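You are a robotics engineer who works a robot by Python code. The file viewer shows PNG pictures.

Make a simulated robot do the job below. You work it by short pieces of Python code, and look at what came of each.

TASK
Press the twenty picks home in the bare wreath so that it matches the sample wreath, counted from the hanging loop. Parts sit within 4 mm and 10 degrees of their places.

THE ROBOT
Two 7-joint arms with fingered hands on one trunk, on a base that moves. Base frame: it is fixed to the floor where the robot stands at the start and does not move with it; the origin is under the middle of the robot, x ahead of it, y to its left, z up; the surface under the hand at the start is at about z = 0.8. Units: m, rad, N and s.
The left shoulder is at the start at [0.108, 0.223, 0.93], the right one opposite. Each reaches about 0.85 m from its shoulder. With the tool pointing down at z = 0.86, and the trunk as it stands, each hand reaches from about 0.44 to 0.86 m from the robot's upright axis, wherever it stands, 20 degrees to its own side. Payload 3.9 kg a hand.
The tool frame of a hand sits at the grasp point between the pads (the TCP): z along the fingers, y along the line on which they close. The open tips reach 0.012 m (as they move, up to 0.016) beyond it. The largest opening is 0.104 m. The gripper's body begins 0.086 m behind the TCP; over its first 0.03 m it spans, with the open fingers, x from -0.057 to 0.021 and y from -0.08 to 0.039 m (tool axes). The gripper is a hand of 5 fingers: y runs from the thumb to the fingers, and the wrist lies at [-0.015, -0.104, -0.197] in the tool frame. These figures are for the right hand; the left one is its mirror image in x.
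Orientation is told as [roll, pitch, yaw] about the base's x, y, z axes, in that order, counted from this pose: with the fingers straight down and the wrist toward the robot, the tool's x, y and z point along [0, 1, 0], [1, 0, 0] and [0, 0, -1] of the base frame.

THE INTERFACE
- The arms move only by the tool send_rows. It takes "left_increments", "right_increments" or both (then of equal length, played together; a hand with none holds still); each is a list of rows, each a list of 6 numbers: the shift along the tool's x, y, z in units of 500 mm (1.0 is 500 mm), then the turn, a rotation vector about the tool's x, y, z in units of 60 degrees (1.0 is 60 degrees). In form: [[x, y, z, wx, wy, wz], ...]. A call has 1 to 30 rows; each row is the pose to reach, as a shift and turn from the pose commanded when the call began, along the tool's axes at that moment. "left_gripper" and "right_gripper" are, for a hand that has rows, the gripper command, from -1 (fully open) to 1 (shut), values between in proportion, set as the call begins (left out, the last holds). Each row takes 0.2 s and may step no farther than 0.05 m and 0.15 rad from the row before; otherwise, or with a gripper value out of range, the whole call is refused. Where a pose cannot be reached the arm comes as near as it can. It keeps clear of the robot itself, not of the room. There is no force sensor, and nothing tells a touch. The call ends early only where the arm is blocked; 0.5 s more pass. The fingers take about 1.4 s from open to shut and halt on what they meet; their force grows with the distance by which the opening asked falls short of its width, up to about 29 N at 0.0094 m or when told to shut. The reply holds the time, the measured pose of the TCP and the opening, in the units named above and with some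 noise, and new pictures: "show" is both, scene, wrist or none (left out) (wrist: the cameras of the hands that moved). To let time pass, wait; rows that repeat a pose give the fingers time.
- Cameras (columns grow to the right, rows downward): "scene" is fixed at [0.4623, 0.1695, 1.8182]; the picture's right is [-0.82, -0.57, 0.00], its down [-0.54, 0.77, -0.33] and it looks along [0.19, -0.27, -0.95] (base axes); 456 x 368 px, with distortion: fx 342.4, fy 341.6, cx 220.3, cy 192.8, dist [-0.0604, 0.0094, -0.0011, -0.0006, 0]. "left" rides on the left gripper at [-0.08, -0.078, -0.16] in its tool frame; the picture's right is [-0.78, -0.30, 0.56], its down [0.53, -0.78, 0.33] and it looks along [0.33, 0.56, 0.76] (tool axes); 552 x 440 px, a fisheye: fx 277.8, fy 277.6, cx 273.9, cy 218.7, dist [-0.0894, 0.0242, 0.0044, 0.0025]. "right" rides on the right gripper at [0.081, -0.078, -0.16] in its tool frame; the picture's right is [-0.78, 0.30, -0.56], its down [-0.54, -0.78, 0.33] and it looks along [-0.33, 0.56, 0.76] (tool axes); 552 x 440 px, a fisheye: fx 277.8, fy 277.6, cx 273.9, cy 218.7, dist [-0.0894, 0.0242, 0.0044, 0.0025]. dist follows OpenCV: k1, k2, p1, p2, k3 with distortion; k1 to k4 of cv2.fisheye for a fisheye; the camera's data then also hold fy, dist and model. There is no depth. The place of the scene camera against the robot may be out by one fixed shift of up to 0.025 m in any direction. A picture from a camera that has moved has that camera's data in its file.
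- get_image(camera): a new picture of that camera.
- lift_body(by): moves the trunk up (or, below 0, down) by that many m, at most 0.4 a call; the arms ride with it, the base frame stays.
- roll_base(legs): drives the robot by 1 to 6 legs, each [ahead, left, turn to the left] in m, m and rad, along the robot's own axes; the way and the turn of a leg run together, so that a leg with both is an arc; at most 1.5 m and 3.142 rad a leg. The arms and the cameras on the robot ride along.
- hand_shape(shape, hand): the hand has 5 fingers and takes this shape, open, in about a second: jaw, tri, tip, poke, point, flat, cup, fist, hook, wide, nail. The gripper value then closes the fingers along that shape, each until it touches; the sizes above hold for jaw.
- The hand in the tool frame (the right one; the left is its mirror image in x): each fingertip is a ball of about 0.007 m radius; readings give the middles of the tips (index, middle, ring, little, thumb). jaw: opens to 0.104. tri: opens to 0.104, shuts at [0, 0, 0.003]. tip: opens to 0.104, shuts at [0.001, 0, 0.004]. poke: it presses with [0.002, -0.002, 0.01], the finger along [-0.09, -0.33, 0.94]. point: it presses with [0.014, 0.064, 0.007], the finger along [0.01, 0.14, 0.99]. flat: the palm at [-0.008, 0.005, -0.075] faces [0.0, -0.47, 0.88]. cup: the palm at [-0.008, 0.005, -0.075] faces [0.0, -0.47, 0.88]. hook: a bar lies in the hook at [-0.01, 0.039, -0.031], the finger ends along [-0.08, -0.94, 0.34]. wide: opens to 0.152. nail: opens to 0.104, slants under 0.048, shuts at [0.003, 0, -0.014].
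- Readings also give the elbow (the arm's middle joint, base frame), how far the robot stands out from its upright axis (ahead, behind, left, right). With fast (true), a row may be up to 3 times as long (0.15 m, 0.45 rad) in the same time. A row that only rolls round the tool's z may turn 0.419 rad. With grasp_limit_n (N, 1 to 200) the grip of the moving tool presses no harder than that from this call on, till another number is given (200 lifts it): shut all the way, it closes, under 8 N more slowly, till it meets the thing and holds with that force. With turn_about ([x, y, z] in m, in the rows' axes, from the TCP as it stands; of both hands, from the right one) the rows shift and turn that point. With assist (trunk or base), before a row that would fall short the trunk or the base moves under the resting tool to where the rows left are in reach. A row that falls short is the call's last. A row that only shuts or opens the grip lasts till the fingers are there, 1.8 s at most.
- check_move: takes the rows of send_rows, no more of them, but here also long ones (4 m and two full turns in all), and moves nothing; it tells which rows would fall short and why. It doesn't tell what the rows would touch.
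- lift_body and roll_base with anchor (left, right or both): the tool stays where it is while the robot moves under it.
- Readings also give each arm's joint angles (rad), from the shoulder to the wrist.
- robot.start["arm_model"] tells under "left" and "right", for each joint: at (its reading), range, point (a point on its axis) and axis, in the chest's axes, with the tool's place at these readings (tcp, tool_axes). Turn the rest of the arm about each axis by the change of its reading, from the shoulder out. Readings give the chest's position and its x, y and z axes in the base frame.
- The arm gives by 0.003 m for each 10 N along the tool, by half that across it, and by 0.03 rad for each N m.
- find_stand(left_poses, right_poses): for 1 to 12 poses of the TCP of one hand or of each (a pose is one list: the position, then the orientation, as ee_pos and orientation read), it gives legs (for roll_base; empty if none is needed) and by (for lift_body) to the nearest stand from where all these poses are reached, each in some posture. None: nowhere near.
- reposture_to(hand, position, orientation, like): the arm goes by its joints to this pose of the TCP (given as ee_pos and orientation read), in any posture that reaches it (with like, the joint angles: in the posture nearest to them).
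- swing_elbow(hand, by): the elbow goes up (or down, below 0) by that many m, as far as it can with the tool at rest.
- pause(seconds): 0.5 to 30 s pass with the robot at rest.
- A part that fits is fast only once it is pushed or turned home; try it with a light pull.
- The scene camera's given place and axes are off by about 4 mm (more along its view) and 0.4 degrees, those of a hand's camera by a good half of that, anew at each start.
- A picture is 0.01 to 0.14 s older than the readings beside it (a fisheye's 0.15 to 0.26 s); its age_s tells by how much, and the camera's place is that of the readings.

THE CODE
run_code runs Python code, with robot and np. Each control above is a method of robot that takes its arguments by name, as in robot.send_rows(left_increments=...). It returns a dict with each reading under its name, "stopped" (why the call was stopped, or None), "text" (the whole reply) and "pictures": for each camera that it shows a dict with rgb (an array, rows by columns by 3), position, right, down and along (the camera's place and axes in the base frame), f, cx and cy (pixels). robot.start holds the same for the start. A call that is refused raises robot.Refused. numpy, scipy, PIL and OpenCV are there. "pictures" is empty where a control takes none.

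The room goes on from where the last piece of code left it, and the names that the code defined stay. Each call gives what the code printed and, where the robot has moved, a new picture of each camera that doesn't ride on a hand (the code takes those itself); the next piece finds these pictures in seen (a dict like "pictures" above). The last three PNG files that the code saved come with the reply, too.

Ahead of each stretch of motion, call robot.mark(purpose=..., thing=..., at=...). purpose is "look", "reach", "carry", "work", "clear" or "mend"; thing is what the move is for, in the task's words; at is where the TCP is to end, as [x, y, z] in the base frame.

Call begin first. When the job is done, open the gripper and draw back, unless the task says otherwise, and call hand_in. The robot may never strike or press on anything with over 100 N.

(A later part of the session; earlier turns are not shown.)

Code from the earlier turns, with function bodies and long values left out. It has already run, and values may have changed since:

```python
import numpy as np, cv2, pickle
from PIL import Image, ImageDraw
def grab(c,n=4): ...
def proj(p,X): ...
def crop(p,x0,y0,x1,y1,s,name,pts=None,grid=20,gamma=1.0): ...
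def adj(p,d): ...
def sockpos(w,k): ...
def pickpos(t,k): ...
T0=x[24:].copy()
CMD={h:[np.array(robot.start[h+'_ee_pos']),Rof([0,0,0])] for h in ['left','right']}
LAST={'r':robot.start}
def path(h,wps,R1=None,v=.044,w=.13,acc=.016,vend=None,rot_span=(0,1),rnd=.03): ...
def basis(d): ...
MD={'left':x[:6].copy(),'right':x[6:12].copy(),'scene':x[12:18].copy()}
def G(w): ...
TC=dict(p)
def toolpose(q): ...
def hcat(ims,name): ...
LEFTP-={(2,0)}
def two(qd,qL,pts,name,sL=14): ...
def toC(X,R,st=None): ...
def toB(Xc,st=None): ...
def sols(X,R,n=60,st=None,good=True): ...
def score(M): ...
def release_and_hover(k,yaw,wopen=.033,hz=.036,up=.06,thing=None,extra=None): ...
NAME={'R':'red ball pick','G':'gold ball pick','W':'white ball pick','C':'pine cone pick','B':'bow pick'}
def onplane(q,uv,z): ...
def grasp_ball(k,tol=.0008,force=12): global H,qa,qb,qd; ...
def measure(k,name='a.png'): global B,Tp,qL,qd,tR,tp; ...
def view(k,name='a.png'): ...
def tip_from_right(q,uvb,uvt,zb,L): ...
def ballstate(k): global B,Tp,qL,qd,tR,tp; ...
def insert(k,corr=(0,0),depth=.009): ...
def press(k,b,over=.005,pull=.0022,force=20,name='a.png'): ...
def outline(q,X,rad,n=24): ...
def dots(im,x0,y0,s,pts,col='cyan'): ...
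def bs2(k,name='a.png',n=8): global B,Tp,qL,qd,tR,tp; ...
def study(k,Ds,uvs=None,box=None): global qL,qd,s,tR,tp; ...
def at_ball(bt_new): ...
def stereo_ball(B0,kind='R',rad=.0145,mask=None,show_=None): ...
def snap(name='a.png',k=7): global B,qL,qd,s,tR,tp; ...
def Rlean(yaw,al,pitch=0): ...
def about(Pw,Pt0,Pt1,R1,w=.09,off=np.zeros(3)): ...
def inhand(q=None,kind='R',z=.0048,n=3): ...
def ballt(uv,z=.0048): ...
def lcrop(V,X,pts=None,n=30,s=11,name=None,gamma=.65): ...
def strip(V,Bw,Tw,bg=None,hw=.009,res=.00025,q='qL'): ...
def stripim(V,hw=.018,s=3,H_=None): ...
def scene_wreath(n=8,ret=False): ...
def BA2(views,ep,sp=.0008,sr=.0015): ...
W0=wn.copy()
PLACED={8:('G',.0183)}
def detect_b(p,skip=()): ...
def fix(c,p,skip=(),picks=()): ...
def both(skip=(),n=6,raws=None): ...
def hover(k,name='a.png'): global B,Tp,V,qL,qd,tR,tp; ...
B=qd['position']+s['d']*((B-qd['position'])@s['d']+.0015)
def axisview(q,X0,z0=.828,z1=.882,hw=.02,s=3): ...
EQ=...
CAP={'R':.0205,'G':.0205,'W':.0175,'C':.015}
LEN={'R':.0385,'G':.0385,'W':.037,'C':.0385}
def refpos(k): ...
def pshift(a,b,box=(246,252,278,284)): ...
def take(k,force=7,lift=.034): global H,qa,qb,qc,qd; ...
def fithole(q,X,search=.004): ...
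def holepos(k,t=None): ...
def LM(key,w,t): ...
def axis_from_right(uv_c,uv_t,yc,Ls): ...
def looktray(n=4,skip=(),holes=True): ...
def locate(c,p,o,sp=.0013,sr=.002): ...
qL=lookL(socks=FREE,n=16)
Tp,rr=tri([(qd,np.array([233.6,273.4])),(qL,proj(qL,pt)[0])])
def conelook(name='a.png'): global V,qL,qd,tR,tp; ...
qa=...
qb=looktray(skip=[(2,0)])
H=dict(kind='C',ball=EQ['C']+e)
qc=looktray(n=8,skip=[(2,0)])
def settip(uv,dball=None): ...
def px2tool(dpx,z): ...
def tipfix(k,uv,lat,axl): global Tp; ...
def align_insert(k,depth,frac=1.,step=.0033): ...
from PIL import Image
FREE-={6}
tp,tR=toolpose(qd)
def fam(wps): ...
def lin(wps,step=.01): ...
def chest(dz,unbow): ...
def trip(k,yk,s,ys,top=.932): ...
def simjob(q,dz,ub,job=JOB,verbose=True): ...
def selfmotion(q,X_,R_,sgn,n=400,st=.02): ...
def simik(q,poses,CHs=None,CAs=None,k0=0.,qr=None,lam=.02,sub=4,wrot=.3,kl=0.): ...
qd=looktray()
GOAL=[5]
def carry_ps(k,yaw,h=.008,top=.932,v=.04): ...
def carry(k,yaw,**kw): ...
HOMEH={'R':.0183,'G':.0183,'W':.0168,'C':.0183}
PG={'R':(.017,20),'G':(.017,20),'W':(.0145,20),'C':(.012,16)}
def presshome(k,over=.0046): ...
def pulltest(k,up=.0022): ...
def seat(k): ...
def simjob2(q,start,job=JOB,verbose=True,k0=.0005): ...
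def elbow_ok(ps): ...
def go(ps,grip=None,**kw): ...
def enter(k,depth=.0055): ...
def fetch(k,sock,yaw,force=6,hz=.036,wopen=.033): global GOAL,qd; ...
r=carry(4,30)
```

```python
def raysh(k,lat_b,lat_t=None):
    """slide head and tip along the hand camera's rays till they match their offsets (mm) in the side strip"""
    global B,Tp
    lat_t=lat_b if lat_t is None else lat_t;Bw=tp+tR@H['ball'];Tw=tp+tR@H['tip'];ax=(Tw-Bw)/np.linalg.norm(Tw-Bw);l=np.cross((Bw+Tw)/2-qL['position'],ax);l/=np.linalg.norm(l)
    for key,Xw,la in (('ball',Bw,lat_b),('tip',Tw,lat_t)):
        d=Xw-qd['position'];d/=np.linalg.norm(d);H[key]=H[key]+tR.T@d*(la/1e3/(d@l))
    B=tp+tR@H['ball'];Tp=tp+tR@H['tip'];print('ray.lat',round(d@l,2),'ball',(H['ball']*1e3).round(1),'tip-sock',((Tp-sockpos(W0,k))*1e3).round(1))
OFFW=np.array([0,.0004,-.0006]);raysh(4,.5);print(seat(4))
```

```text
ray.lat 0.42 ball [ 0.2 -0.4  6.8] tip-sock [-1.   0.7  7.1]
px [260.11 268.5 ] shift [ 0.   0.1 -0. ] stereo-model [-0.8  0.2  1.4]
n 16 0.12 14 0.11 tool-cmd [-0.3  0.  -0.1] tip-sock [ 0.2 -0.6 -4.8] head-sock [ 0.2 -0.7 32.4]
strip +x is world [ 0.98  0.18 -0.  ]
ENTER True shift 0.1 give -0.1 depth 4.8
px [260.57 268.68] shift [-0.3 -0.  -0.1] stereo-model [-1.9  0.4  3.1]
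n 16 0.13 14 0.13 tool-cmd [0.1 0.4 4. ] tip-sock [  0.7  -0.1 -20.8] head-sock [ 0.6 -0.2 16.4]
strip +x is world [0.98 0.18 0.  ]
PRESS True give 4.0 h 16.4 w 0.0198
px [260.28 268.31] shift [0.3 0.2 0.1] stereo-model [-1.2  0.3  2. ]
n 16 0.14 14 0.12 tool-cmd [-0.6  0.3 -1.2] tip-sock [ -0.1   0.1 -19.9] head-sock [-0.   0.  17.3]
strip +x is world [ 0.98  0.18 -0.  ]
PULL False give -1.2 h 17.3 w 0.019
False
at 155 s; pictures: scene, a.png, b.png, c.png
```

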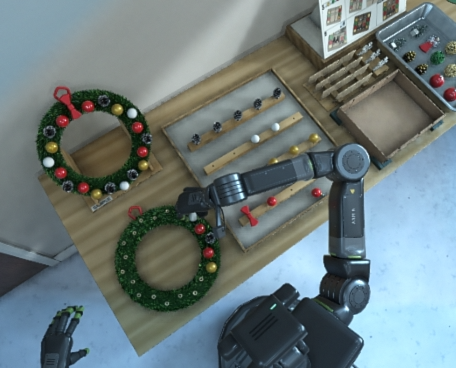

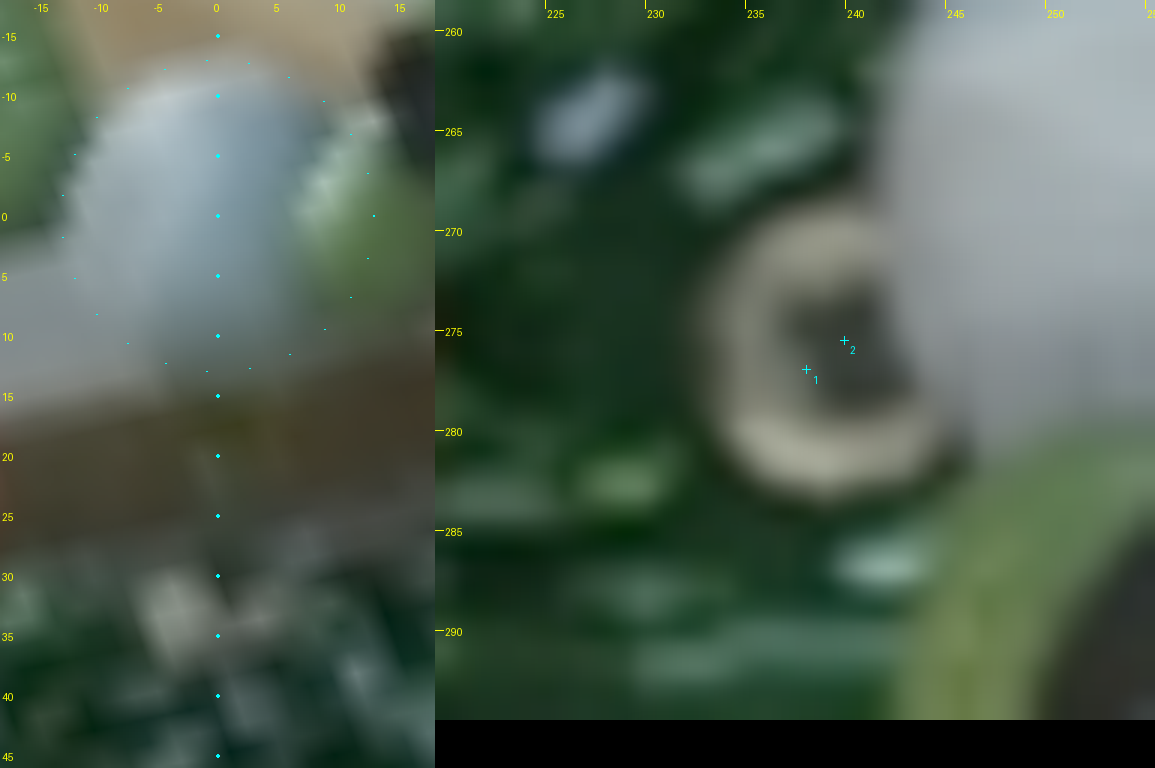

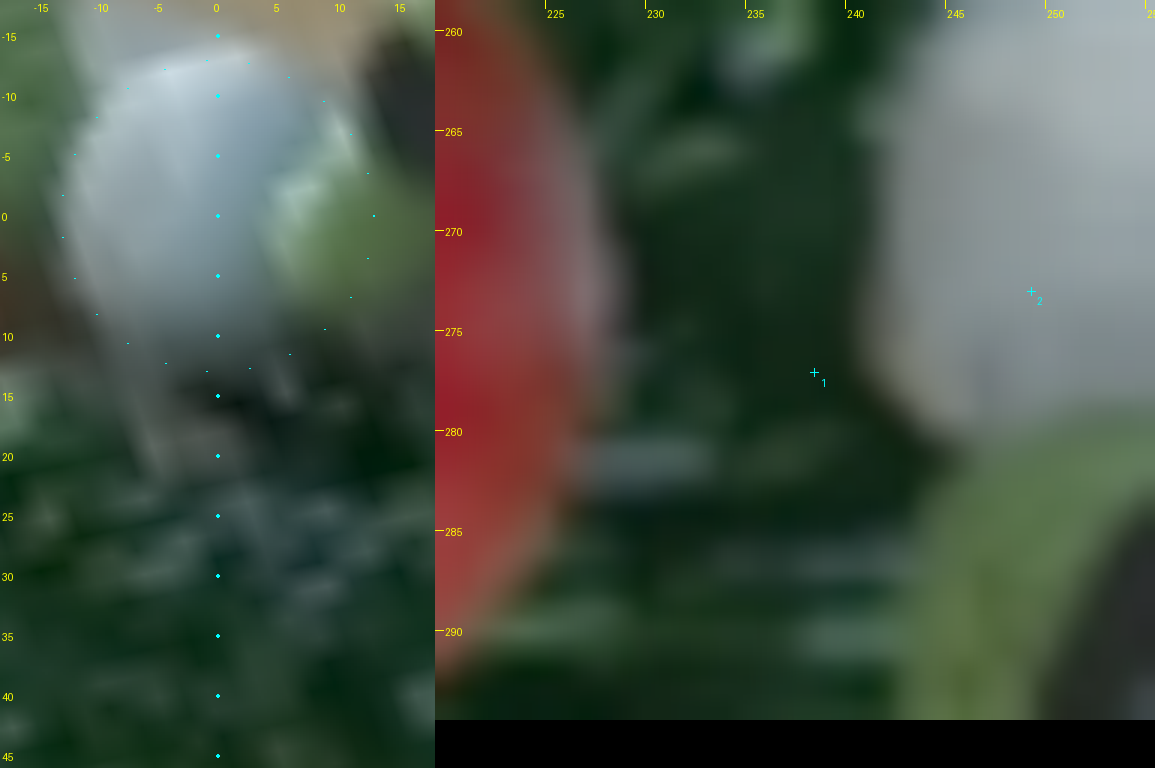

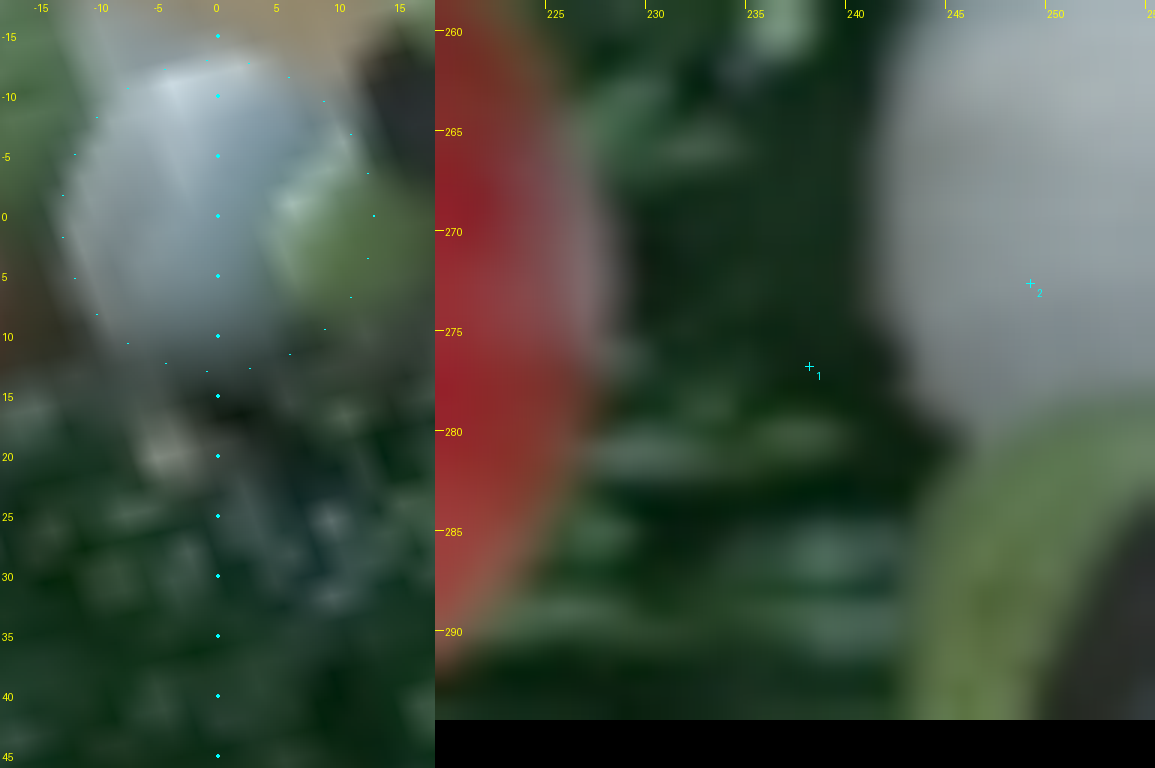

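```python
FREE.discard(4);PLACED[4]=('W',.0168)
def pulltest(k,up=.0022):
    S=sockpos(W0,k);c,R=CMD['right'];c=c.copy();kind=H['kind'];q0=qd;h0=(B-S)[2];d=(tp-c)[2]+up
    robot.mark(purpose='work',thing=f'light pull on the {NAME[kind]} in socket {k}',at=(c+[0,0,d]).tolist())
    r=go([(c+[0,0,d*f],R) for f in [.55,1]]);hover(k,'c.png');give=(tp-CMD['right'][0])[2];h=(B-S)[2]
    if kind not in 'RGW':print('pshift',pshift(q0,qd))
    ok=h<h0+.0012 and h<HOMEH[kind]+.0012;print('PULL',ok,'give',round(give*1e3,1),'h',round(h*1e3,1),'w',r['right_grip_width'])
    if ok: FREE.discard(k);PLACED[k]=(kind,HOMEH[kind])
    return ok
for s_ in range(20):
    a=sockpos(W0,s_);print(s_,a[:2].round(3),'az to k-1',np.degrees(np.arctan2(*(sockpos(W0,s_-1)-a)[1::-1])).round(),'k+1',np.degrees(np.arctan2(*(sockpos(W0,s_+1)-a)[1::-1])).round())
fetch((1,2),3,10)
```

```text
0 [0.81  0.079] az to k-1 101.0 k+1 -135.0
1 [0.78  0.048] az to k-1 45.0 k+1 -115.0
2 [0.762 0.01 ] az to k-1 65.0 k+1 -171.0
3 [0.72  0.003] az to k-1 9.0 k+1 -151.0
4 [ 0.683 -0.018] az to k-1 29.0 k+1 153.0
5 [0.646 0.001] az to k-1 -27.0 k+1 173.0
6 [0.603 0.006] az to k-1 -7.0 k+1 117.0
7 [0.584 0.044] az to k-1 -63.0 k+1 137.0
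8 [0.553 0.073] az to k-1 -43.0 k+1 81.0
9 [0.559 0.115] az to k-1 -99.0 k+1 101.0
10 [0.551 0.156] az to k-1 -79.0 k+1 45.0
11 [0.581 0.186] az to k-1 -135.0 k+1 65.0
12 [0.598 0.225] az to k-1 -115.0 k+1 9.0
13 [0.64  0.231] az to k-1 -171.0 k+1 29.0
14 [0.677 0.252] az to k-1 -151.0 k+1 -27.0
15 [0.715 0.233] az to k-1 153.0 k+1 -7.0
16 [0.757 0.228] az to k-1 173.0 k+1 -63.0
17 [0.776 0.191] az to k-1 117.0 k+1 -43.0
18 [0.808 0.162] az to k-1 137.0 k+1 -99.0
19 [0.801 0.12 ] az to k-1 81.0 k+1 -79.0
open px [260.1 267.7] n 9 err [-0.   0.2 -0.4] tool-cmd [ 1.2 -0.9 -0.6]
closed 0.0233 [ 18.7  18.5 -21.7]
lifted 0.0237 [ 19.   18.5 -20.1]
closed px [260.3 267.5] lifted px [260.  267.6]
tip px if straight [235.9 276.2] [ 1.1603 -0.4645  5.435 ]
[2.512, 1.525, -1.642, 1.897, 1.703, -1.405, 0.11] [0.2175, -0.3954, 0.948]
at 164 s; pictures: scene, a.png
```

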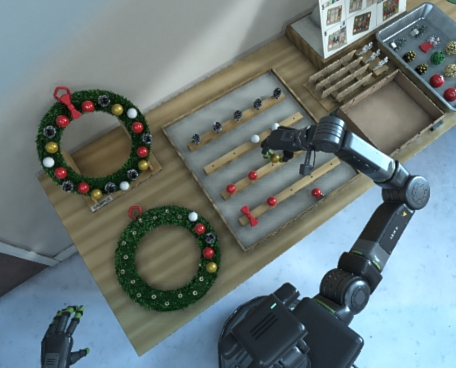

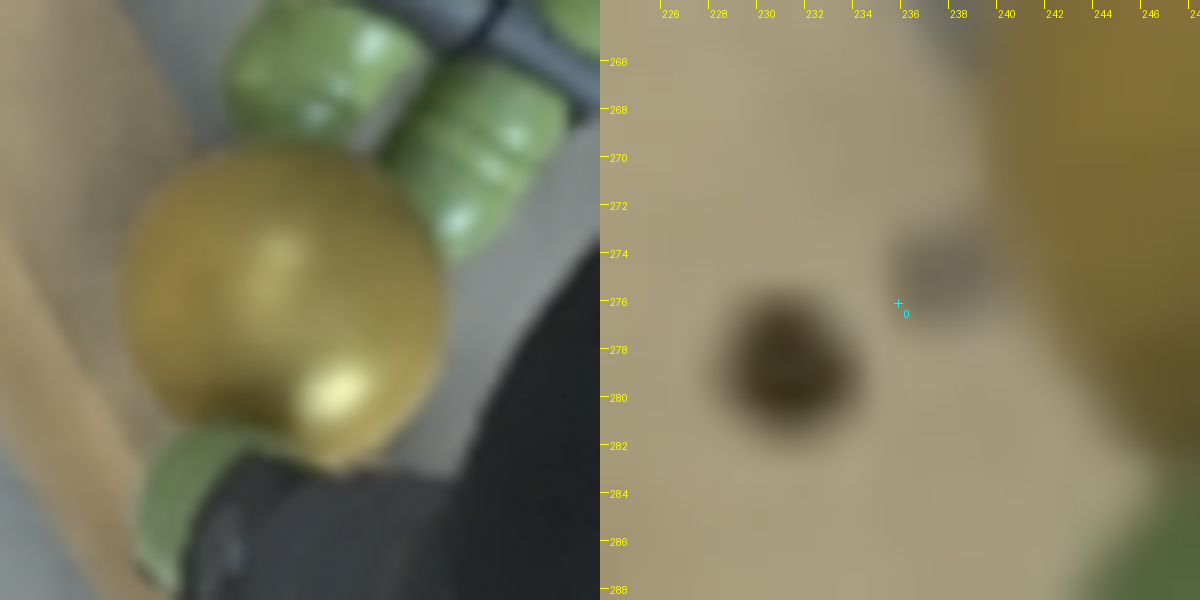

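```python
settip([237.6,275.1]);r=carry(3,70);print(r['right_joint angles'],r['right_elbow']);hover(3)
```

```text
tip-head [-0.4  1.  38.5]
[2.283, 0.639, -1.609, 1.457, 2.142, -1.232, -0.527] [0.4664, -0.2761, 1.017]
px [259.87 267.98] shift [-0.  -0.2  0.1] stereo-model [ 2.3  1.  -4.1]
n 14 0.15 16 0.13 tool-cmd [ 0.   0.8 -1.6] tip-sock [0.1 0.  6.9] head-sock [ 0.   0.2 45.4]
strip +x is world [0.97 0.26 0.  ]
at 168 s; pictures: scene, a.png
```

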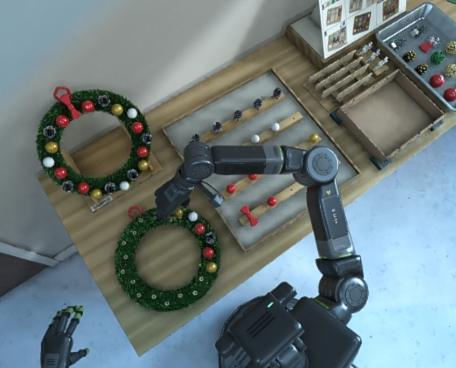

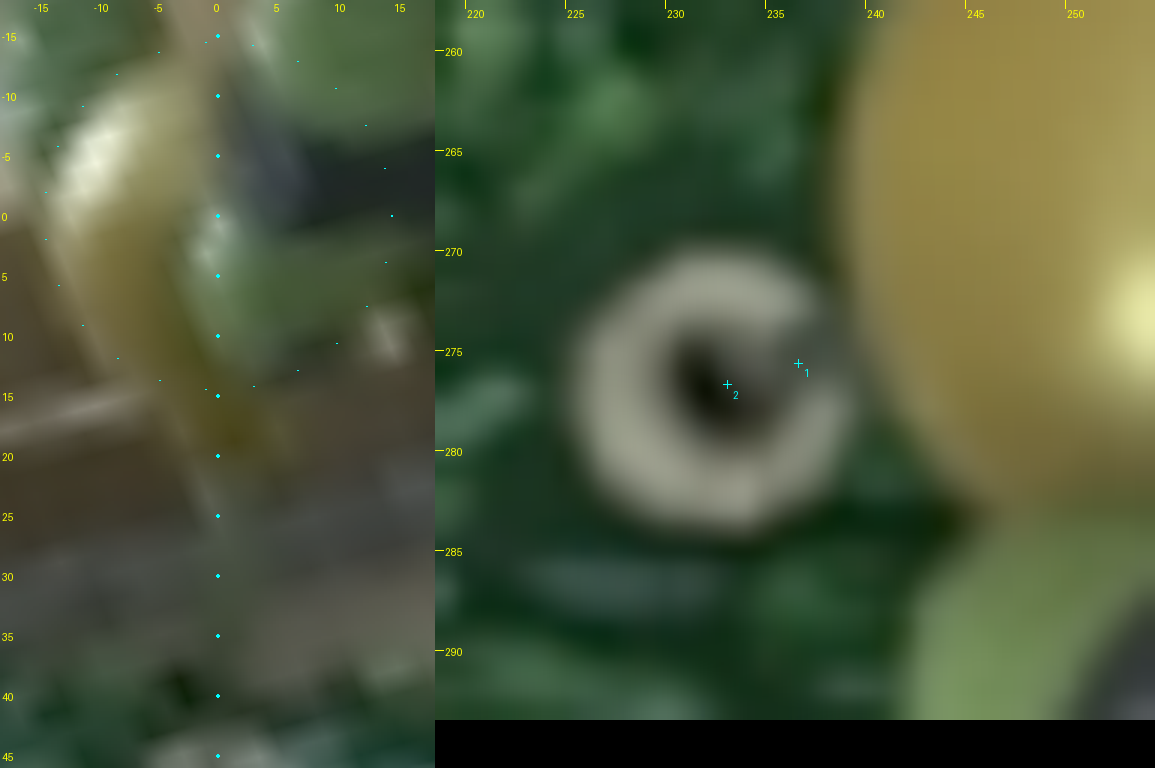

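```python
raysh(3,.7);ok=seat(3);print(ok)
def sumpic():
    ims=[Image.open(n) for n in ('a.png','b.png','c.png')];hcat([i.crop((0,0,435,768)) for i in ims]+[ims[0].crop((435,0,1155,720)).resize((480,480))],'a.png')
    import os
    for n in ('b.png','c.png'):os.remove(n)
sumpic()
```

```text
ray.lat 0.44 ball [ 0.6 -0.2  6.7] tip-sock [0.7 0.3 5.5]
px [259.83 268.03] shift [ 0. -0.  0.] stereo-model [ 0. -0.  0.]
n 14 0.14 15 0.14 tool-cmd [ 0.3  0.5 -2.3] tip-sock [ 0.2 -0.4 -6.2] head-sock [ 0.2 -0.2 32.6]
strip +x is world [ 0.97  0.26 -0.  ]
ENTER True shift 0.0 give -2.3 depth 6.2
px [260.26 267.9 ] shift [-0.2  0.2 -0.2] stereo-model [-1.2 -0.5  2. ]
n 14 0.16 14 0.15 tool-cmd [0.7 0.8 2.1] tip-sock [  0.9   0.2 -21.6] head-sock [ 0.8  0.3 17.1]
strip +x is world [0.97 0.26 0.  ]
PRESS False give 2.1 h 17.1 w 0.0212
False
at 171 s; pictures: scene, a.png
```

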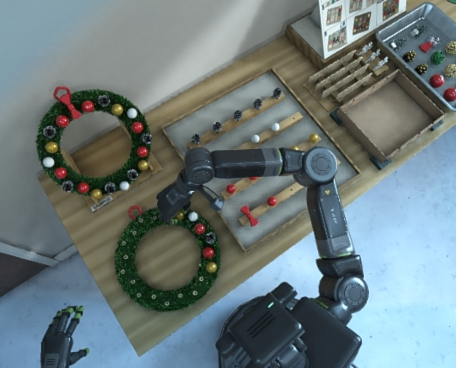

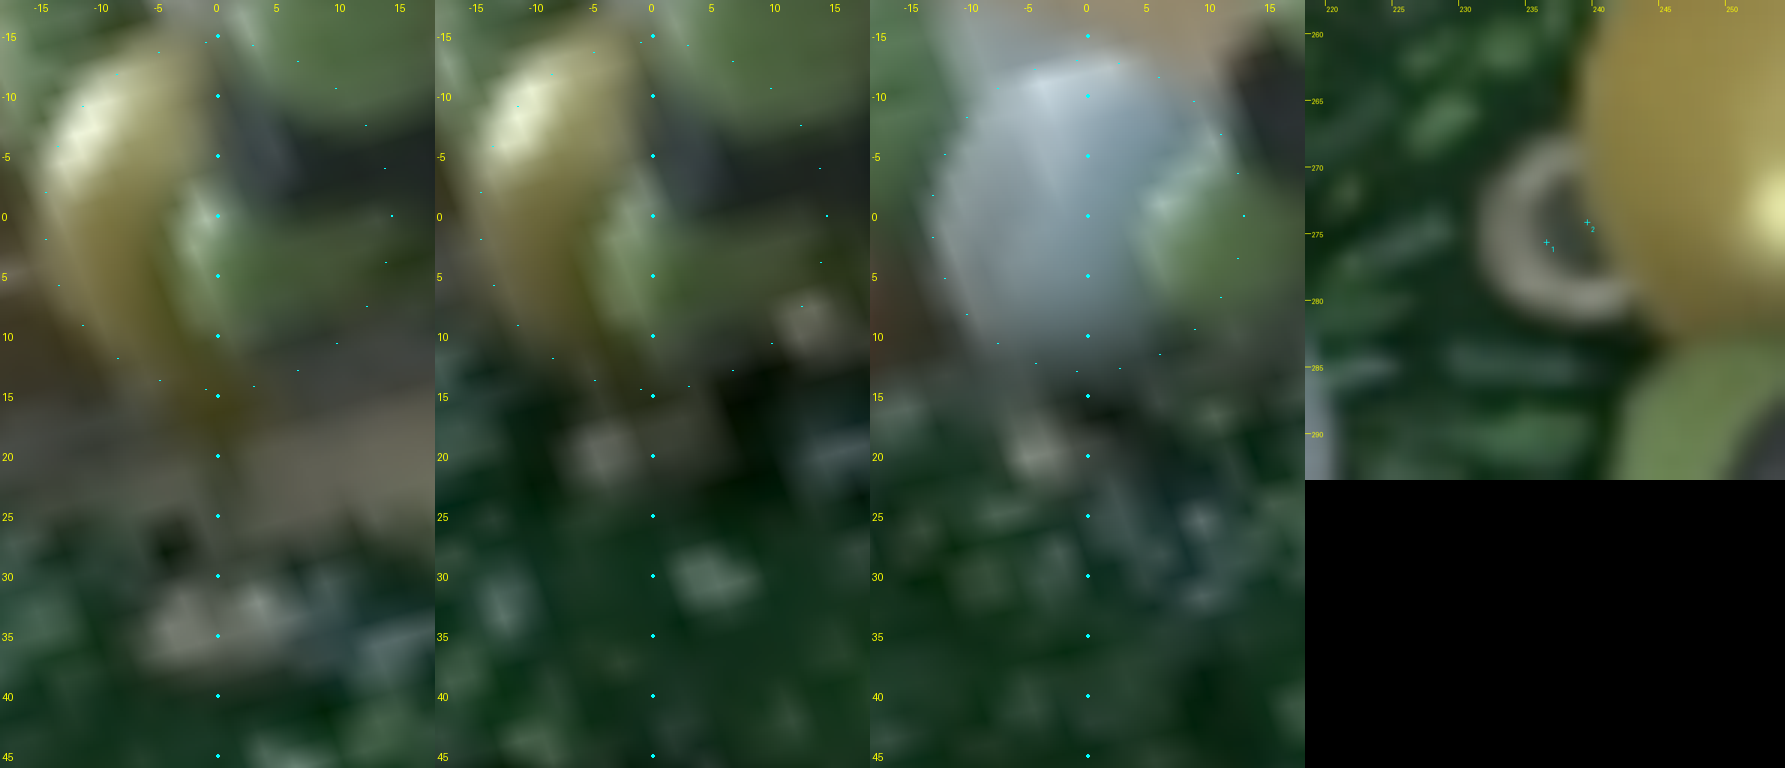

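```python
NEUT=-.0021
def enter(k,depth=.0055):
    global NEUT
    b0=H['ball'].copy();q0=qd;n0=(tp-CMD['right'][0])[2];align_insert(k,depth);hover(k)
    sh=np.linalg.norm(H['ball']-b0) if H['kind'] in 'RGW' else np.linalg.norm(pshift(q0,qd)[0])*.0007
    n1=(tp-CMD['right'][0])[2];dz=n1-n0;NEUT=(n0+n1)/2;dep=(sockpos(W0,k)-Tp)[2];ok=sh<.0011 and dz<.0018 and dep>.003
    print('ENTER',ok,'shift',round(sh*1e3,1),'give',round(dz*1e3,1),'depth',round(dep*1e3,1));return ok
def presshome(k,over=.0046):
    S=sockpos(W0,k);c,R=CMD['right'];c=c.copy();kind=H['kind'];q0=qd;d=(B-S)[2]-HOMEH[kind]+over-((tp-c)[2]-NEUT);lat=-np.r_[(B-S)[:2],0]*.6
    robot.mark(purpose='work',thing=f'press the {NAME[kind]} home in socket {k}',at=(c-[0,0,d]).tolist())
    r=go([(c+lat*min(1,f*2)-[0,0,d*f],R) for f in [.15,.35,.55,.72,.87,1]],G(PG[kind][0]),grasp_limit_n=PG[kind][1]);hover(k,'b.png')
    give=(tp-CMD['right'][0])[2]-NEUT;h=(B-S)[2]
    if kind not in 'RGW':print('pshift',pshift(q0,qd))
    ok=give>.0027 and h<HOMEH[kind]+.0011;print('PRESS',ok,'give',round(give*1e3,1),'h',round(h*1e3,1),'w',r['right_grip_width']);return ok
def pulltest(k,up=.0022):
    S=sockpos(W0,k);c,R=CMD['right'];c=c.copy();kind=H['kind'];q0=qd;h0=(B-S)[2];d=(tp-c)[2]-NEUT+up
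    robot.mark(purpose='work',thing=f'light pull on the {NAME[kind]} in socket {k}',at=(c+[0,0,d]).tolist())
    r=go([(c+[0,0,d*f],R) for f in [.55,1]]);hover(k,'c.png');give=(tp-CMD['right'][0])[2]-NEUT;h=(B-S)[2]
    if kind not in 'RGW':print('pshift',pshift(q0,qd))
    ok=h<h0+.0012 and h<HOMEH[kind]+.0012;print('PULL',ok,'give',round(give*1e3,1),'h',round(h*1e3,1),'w',r['right_grip_width'])
    if ok: FREE.discard(k);PLACED[k]=(kind,HOMEH[kind])
    return ok
def sumpic():
    import os
    ims=[Image.open(n).copy() for n in ('a.png','b.png','c.png') if os.path.exists(n)]
    for n in ('b.png','c.png'):
        if os.path.exists(n):os.remove(n)
    hcat([i.crop((0,0,435,768)).resize((290,512)) for i in ims]+[ims[0].crop((435,0,1155,720)).resize((400,400))],'a.png')
def seat(k):
    ok=enter(k) and presshome(k) and pulltest(k);sumpic();return ok
print(pulltest(3))
```

```text
px [259.6  267.71] shift [ 0.4 -0.   0.2] stereo-model [-0.2 -0.1  0.3]
n 14 0.18 14 0.16 tool-cmd [ 0.6  0.3 -3.6] tip-sock [  0.2  -0.2 -21.1] head-sock [ 0.1 -0.1 17.7]
strip +x is world [ 0.97  0.26 -0.  ]
PULL True give -1.5 h 17.7 w 0.0209
True
at 172 s; pictures: scene, c.png
```

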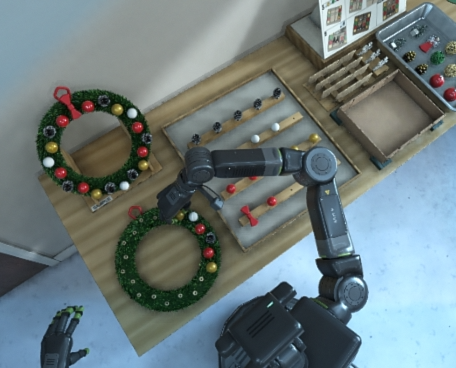

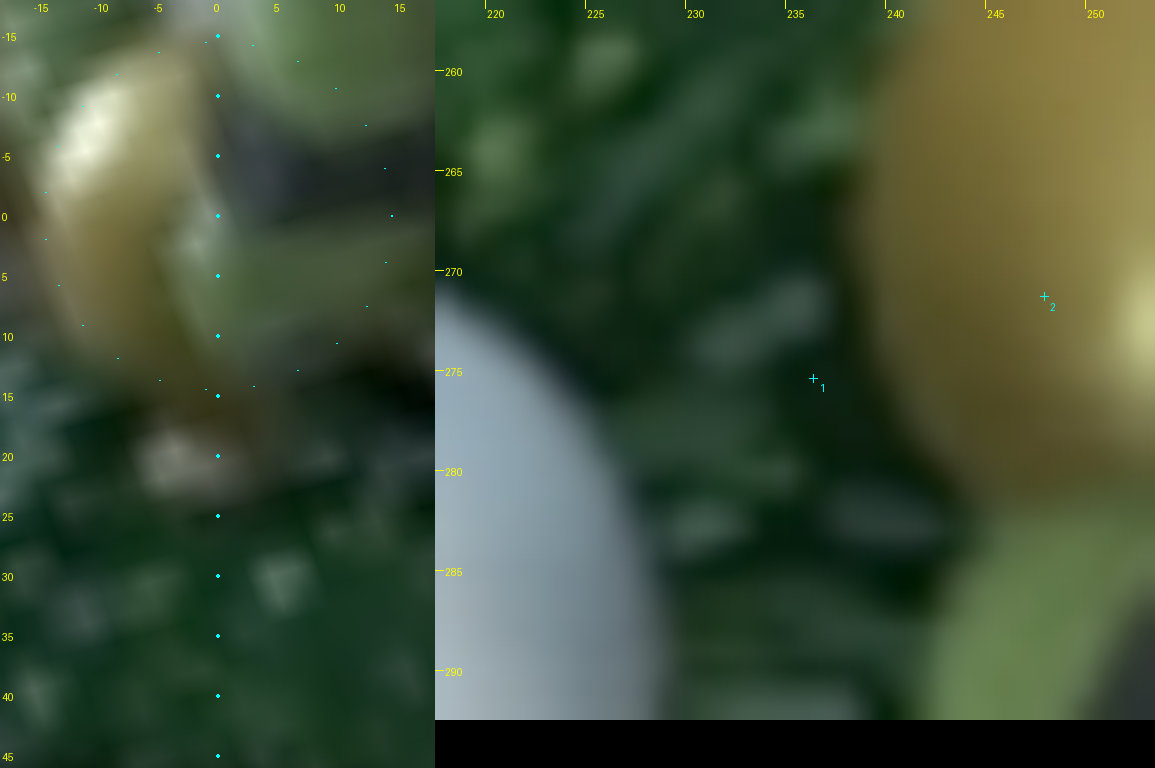

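```python
EQ['C']=np.array([.0003,-.0007,.0088]);CAP['C']=.0155
def ell_outline(q,X,a=.012,c=.0175,n=40,ax=np.array([0,0,1.])):
    u,v=basis(ax);M=np.c_[u*a,v*a,ax*c];e=np.linalg.solve(M,q['position']-X);D=np.linalg.norm(e);e/=D;b1,b2=basis(e);ph=np.linspace(0,2*np.pi,n,endpoint=False)
    P=e/D+np.sqrt(1-1/D**2)*(np.cos(ph)[:,None]*b1+np.sin(ph)[:,None]*b2);return proj(q,X+P@M.T)
def conepic(q,X,s=9,hw=36,name=None,ax=np.array([0,0,1.])):
    u=proj(q,X)[0].round().astype(int);im=crop(q,u[0]-hw,u[1]-hw,u[0]+hw,u[1]+hw,s,None,gamma=.7,grid=10,pts=proj(q,[X,X-ax*.0217]));d=ImageDraw.Draw(im)
    for a,b in ell_outline(q,X,ax=ax):
        x_,y_=(a-u[0]+hw+.5)*s,(b-u[1]+hw+.5)*s;d.ellipse([x_-1.5,y_-1.5,x_+1.5,y_+1.5],fill='red')
    if name:im.save(name)
    return im
release_and_hover((3,0),25,wopen=.031,hz=.04);qd=looktray(n=8);print(list(qd['o']),qd['rms'],qd['e']*1e3,LAST['r']['right_elbow'])
hcat([conepic(qd,pickpos(T0,(3,0))),conepic(qd,pickpos(T0,(3,1)))],'a.png')
```

```text
[('h', (2, 1)), ('h', (2, 0))] 0.19108718606726646 [ 1.0262  0.6556  1.6534  0.3739  0.477  -0.7398] [0.4417, -0.3006, 1.0145]
code14:6: RuntimeWarning: invalid value encountered in divide
  a=np.cross(d,[0,0,1.]);a/=np.linalg.norm(a);return a,np.cross(d,a)
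at 176 s; pictures: scene, a.png
```

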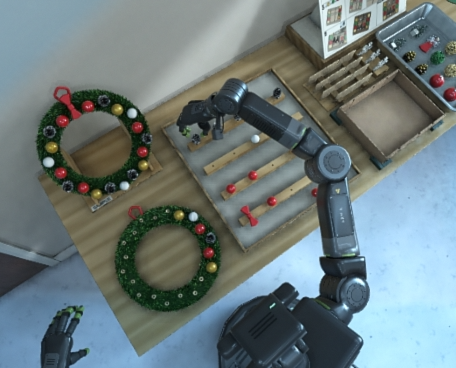

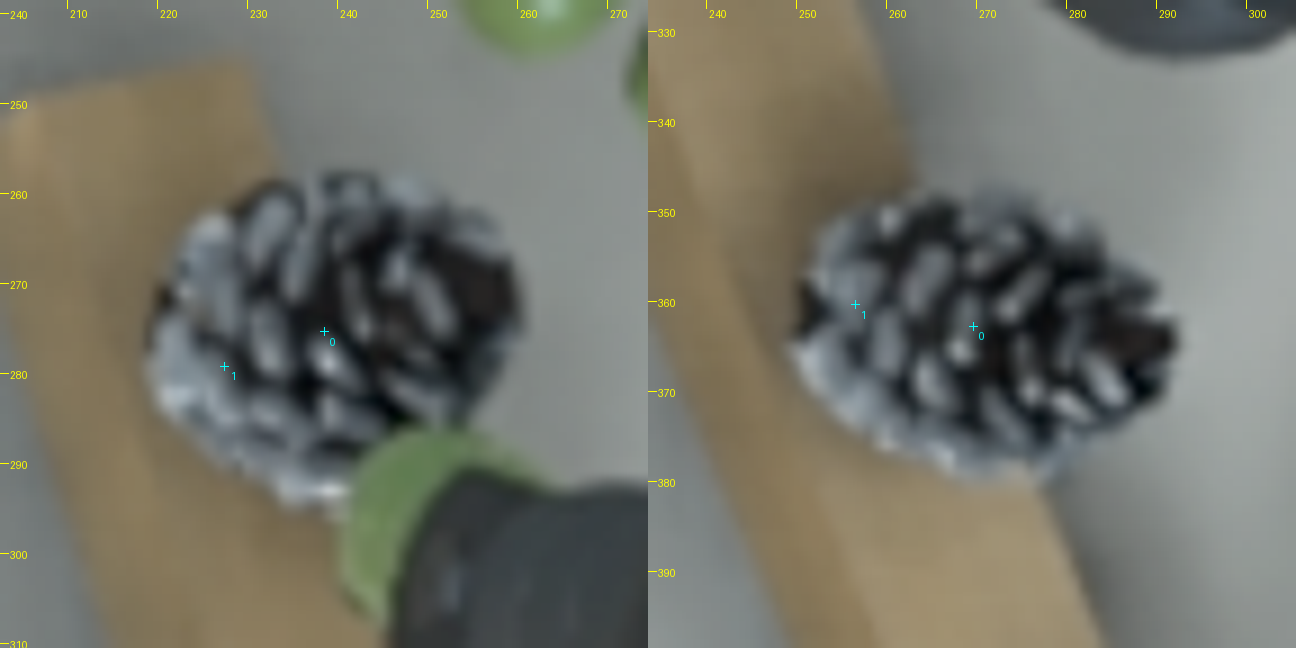

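```python
def ell_outline(q,X,a=.0135,c=.0205,n=40,ax=np.array([0,0,1.])):
    u=np.cross(ax,[1,0,0]);u/=np.linalg.norm(u);v=np.cross(ax,u);M=np.c_[u*a,v*a,ax*c];e=np.linalg.solve(M,q['position']-X);D=np.linalg.norm(e);e/=D;b1,b2=basis(e);ph=np.linspace(0,2*np.pi,n,endpoint=False)
    P=e/D+np.sqrt(1-1/D**2)*(np.cos(ph)[:,None]*b1+np.sin(ph)[:,None]*b2);return proj(q,X+P@M.T)
qL2=fix('left',grab('left',8));X6=sockpos(W0,6)+[0,0,.0215]
hcat([conepic(qd,pickpos(T0,(3,0)),s=8),conepic(qd,pickpos(T0,(3,1)),s=8),conepic(qL2,X6,s=14,hw=20)],'a.png')
```

```text
at 176 s; pictures: a.png
```

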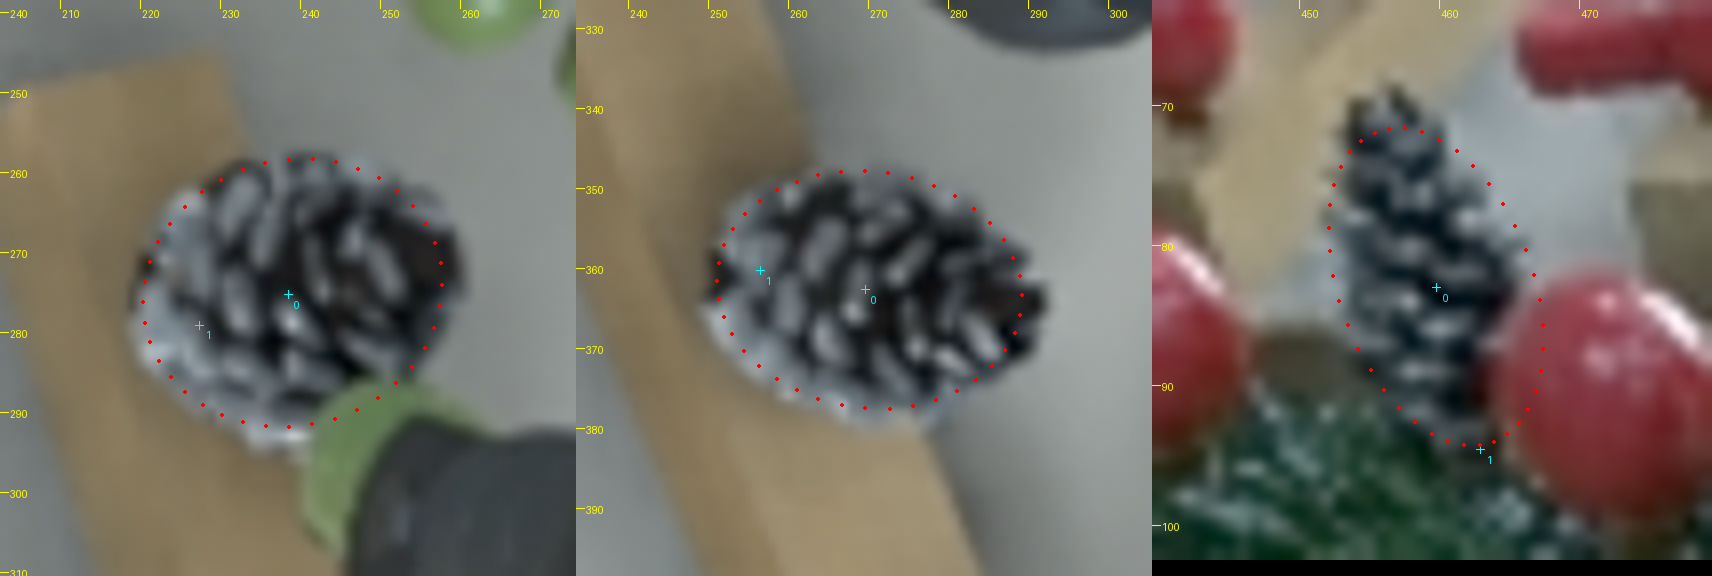

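```python
def ell_outline(q,X,a=.0142,c=.0235,n=44,ax=np.array([0,0,1.])):
    # egg: envelope of discs along the axis
    u=np.cross(ax,[1,0,0]);u/=np.linalg.norm(u);v=np.cross(ax,u);ph=np.linspace(0,2*np.pi,48,endpoint=False)
    prof=[(-.0165,.006),(-.014,.0105),(-.009,.0135),(-.003,.0143),(.004,.0133),(.011,.011),(.018,.0078),(.0235,.0045),(.0255,.001)]
    P=np.concatenate([X+ax*z+r*(np.cos(ph)[:,None]*u+np.sin(ph)[:,None]*v) for z,r in prof]);uv=proj(q,P).astype(np.float32)
    h=cv2.convexHull(uv)[:,0];h=np.r_[h,h[:1]];s=np.r_[0,np.cumsum(np.linalg.norm(np.diff(h,axis=0),axis=1))];t=np.linspace(0,s[-1],n,endpoint=False)
    return np.c_[np.interp(t,s,h[:,0]),np.interp(t,s,h[:,1])]
def cone_down(k,duv):
    global qa,XC
    Xc=pickpos(T0,k);XC=onplane(qd,proj(qd,Xc)[0]+duv,Xc[2]);tp,tR=toolpose(qd);d=(XC-[0,0,.0032])-tp-tR@EQ['C']
    go(path('right',[CMD['right'][0]+d]));qa=looktray(n=8,skip=[k]);tp,tR=toolpose(qa)
    print('n',len(qa['o']),'err',((tR.T@(XC-[0,0,.0032]-tp)-EQ['C'])*1e3).round(1),'tool-cmd',((tp-CMD['right'][0])*1e3).round(1),'px',proj(qa,XC)[0].round(1))
    hcat([conepic(qd,XC,s=8),conepic(qa,XC,s=8)],'a.png')
cone_down((3,0),[0,.9])
```

```text
n 2 err [-0.9 -0.3 -0.2] tool-cmd [ 0.8  0.1 -1. ] px [261.8 269.4]
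at 177 s; pictures: scene, a.png
```

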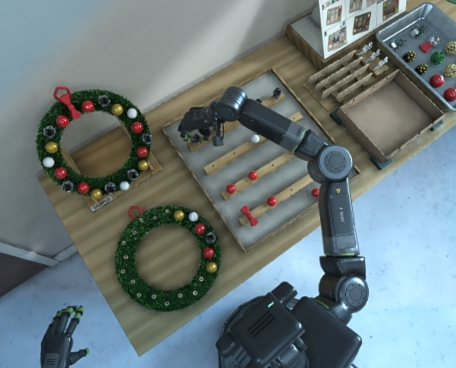

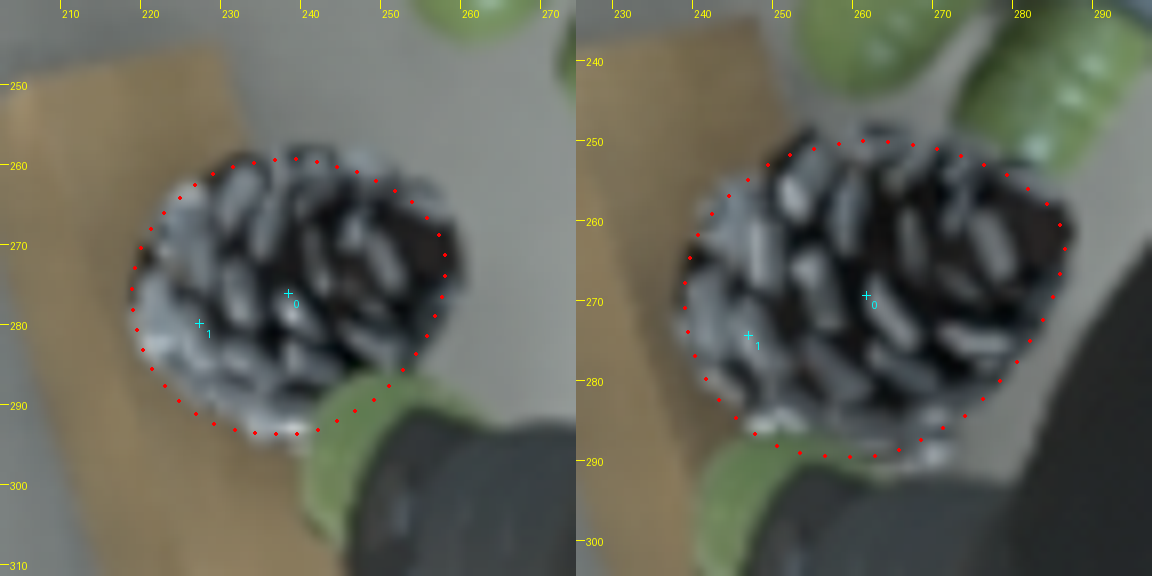

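```python
def cone_close(k,sock,force=5,lift=.034,duv=(0,0)):
    global qb,qc,H
    tp,tR=toolpose(qa);Xc=onplane(qa,proj(qa,XC)[0]+duv,XC[2]);ref=tR.T@(Xc-[0,0,.0032]-tp);c,R=CMD['right']
    r=go([(c,R),(c,R)],G(CAP['C']),grasp_limit_n=force);LEFTP.discard(k);qb=looktray(n=8);print('closed',r['right_grip_width'],np.array(r['right_fingertips'])[[0,1,4],1]*1e3)
    robot.mark(purpose='carry',thing=f'pine cone to socket {sock}',at=(sockpos(W0,sock)+[0,0,.027]).tolist())
    r=go([(c+[0,0,z],R) for z in np.array([.12,.3,.53,.77,1])*lift]);qc=looktray(n=8);print('lifted',r['right_grip_width'],np.array(r['right_fingertips'])[[0,1,4],1]*1e3)
    s1,s2=pshift(qa,qb),pshift(qb,qc);print('shift on closing',s1,'on lifting',s2,'ref',(ref*1e3).round(1))
    tc=adj(TC,MD['right']);tc['rgb']=qc['rgb'];ctr=ref-[0,0,.0032];ctr=ballt(proj(tc,ctr)[0]+s1[0]+s2[0],ctr[2])
    H=dict(kind='C',ball=ctr+[0,0,.0032]);H['tip']=H['ball']+[0,0,LEN['C']];u=proj(tc,H['tip'])[0];v=u.round().astype(int);print('tip px if straight',u.round(1),H['ball']*1e3)
    hcat([conepic(tc,ctr,s=8,ax=np.array([0,0,-1.])),crop(qc,v[0]-12,v[1]-12,v[0]+13,v[1]+13,24,None,gamma=.8,grid=2,pts=[u])],'a.png')
cone_close((3,0),2)
```

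```text
closed 0.0197 [ 15.3  18.4 -19.1]
lifted 0.0196 [ 15.3  18.4 -19.1]
shift on closing (array([ 1. , -1.2]), 0.66) on lifting (array([0. , 0.2]), 0.8) ref [-0.6 -1.   8.6]
tip px if straight [236.7 277.4] [-1.0743  0.1098  8.6441]
at 180 s; pictures: scene, a.png
```

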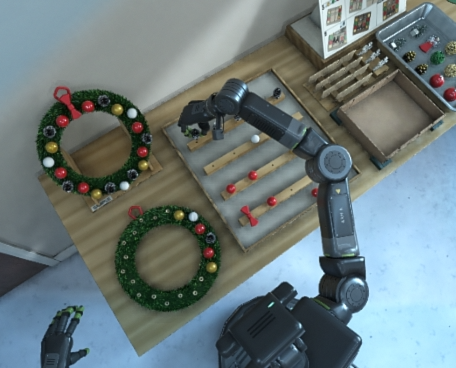

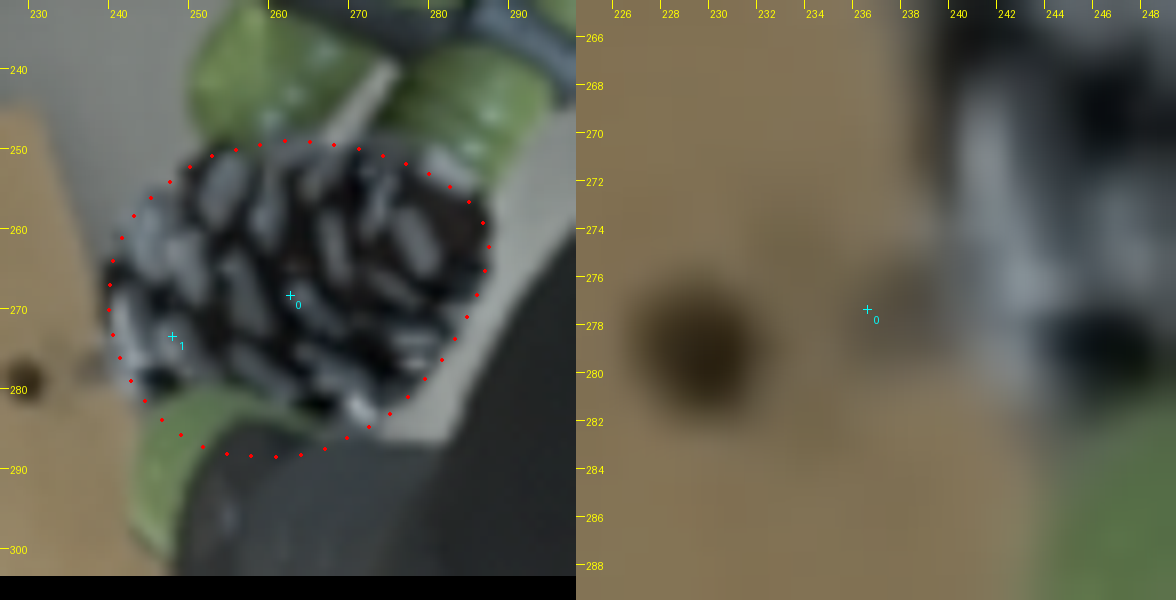

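```python
def carry(k,yaw,**kw):
    kw.setdefault('top',.936);return go(carry_ps(k,yaw,**kw))
settip([238.,277.6]);r=carry(2,54);print(r['right_joint angles'],r['right_elbow'],r['right_grip_width']);hover(2);print(pshift(qc,qd))
```

```text
tip-head [-0.6 -0.2 38.5]
[2.295, 0.593, -1.648, 1.412, 2.019, -1.115, -0.258] [0.4724, -0.2674, 1.0255] 0.0196
n 16 0.16 15 0.15 tool-cmd [-0.2  2.1 -1.2] tip-sock [-0.1  1.5  7.4] head-sock [-0.2  1.7 45.9]
strip +x is world [0.94 0.34 0.  ]
(array([0.2, 0.4]), 0.72)
at 183 s; pictures: scene, a.png
```

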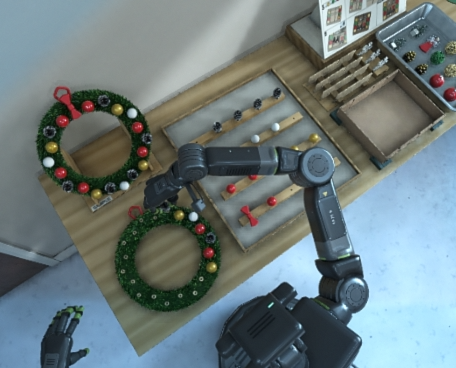

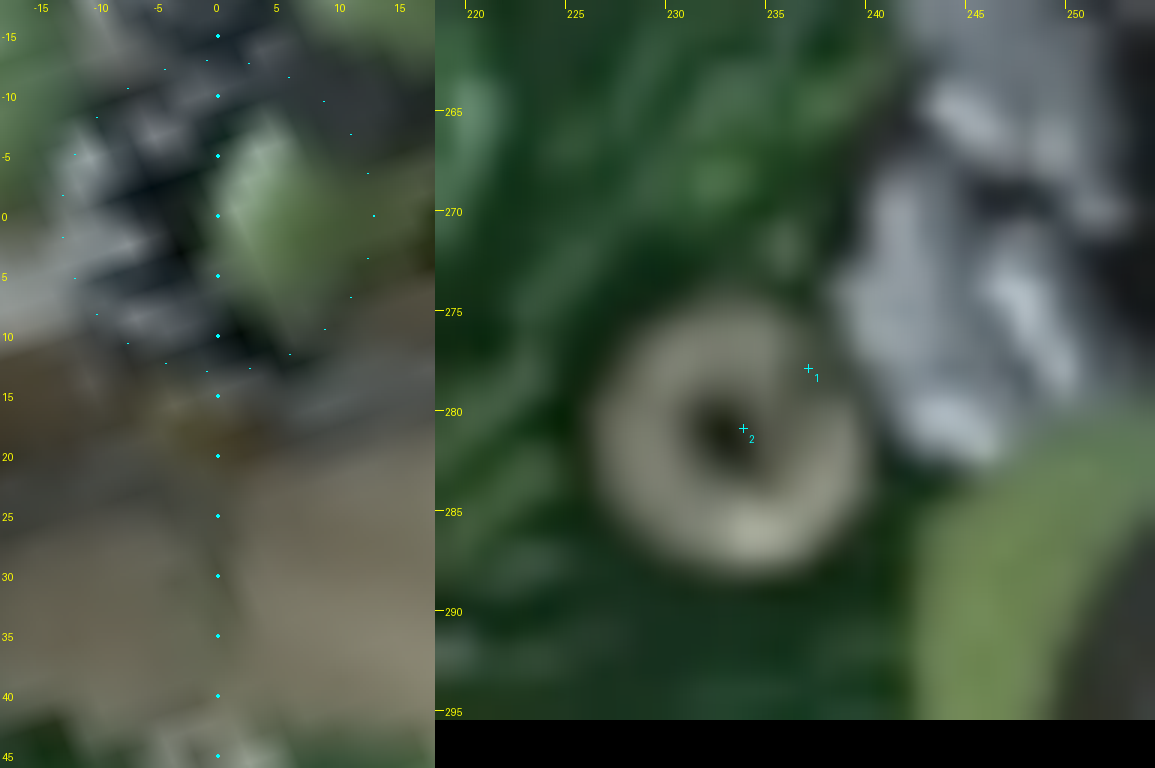

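```python
raysh(2,-.6);print(seat(2))
```

```text
ray.lat 0.46 ball [-0.6 -0.3  7.7] tip-sock [-0.7  1.4  8.6]
n 15 0.18 15 0.13 tool-cmd [ 0.4  1.6 -0.8] tip-sock [ 0.6 -0.5 -5.1] head-sock [ 0.5 -0.4 33.2]
strip +x is world [0.94 0.34 0.  ]
ENTER False shift 2.2 give 0.4 depth 5.1
False
at 184 s; pictures: scene, a.png
```

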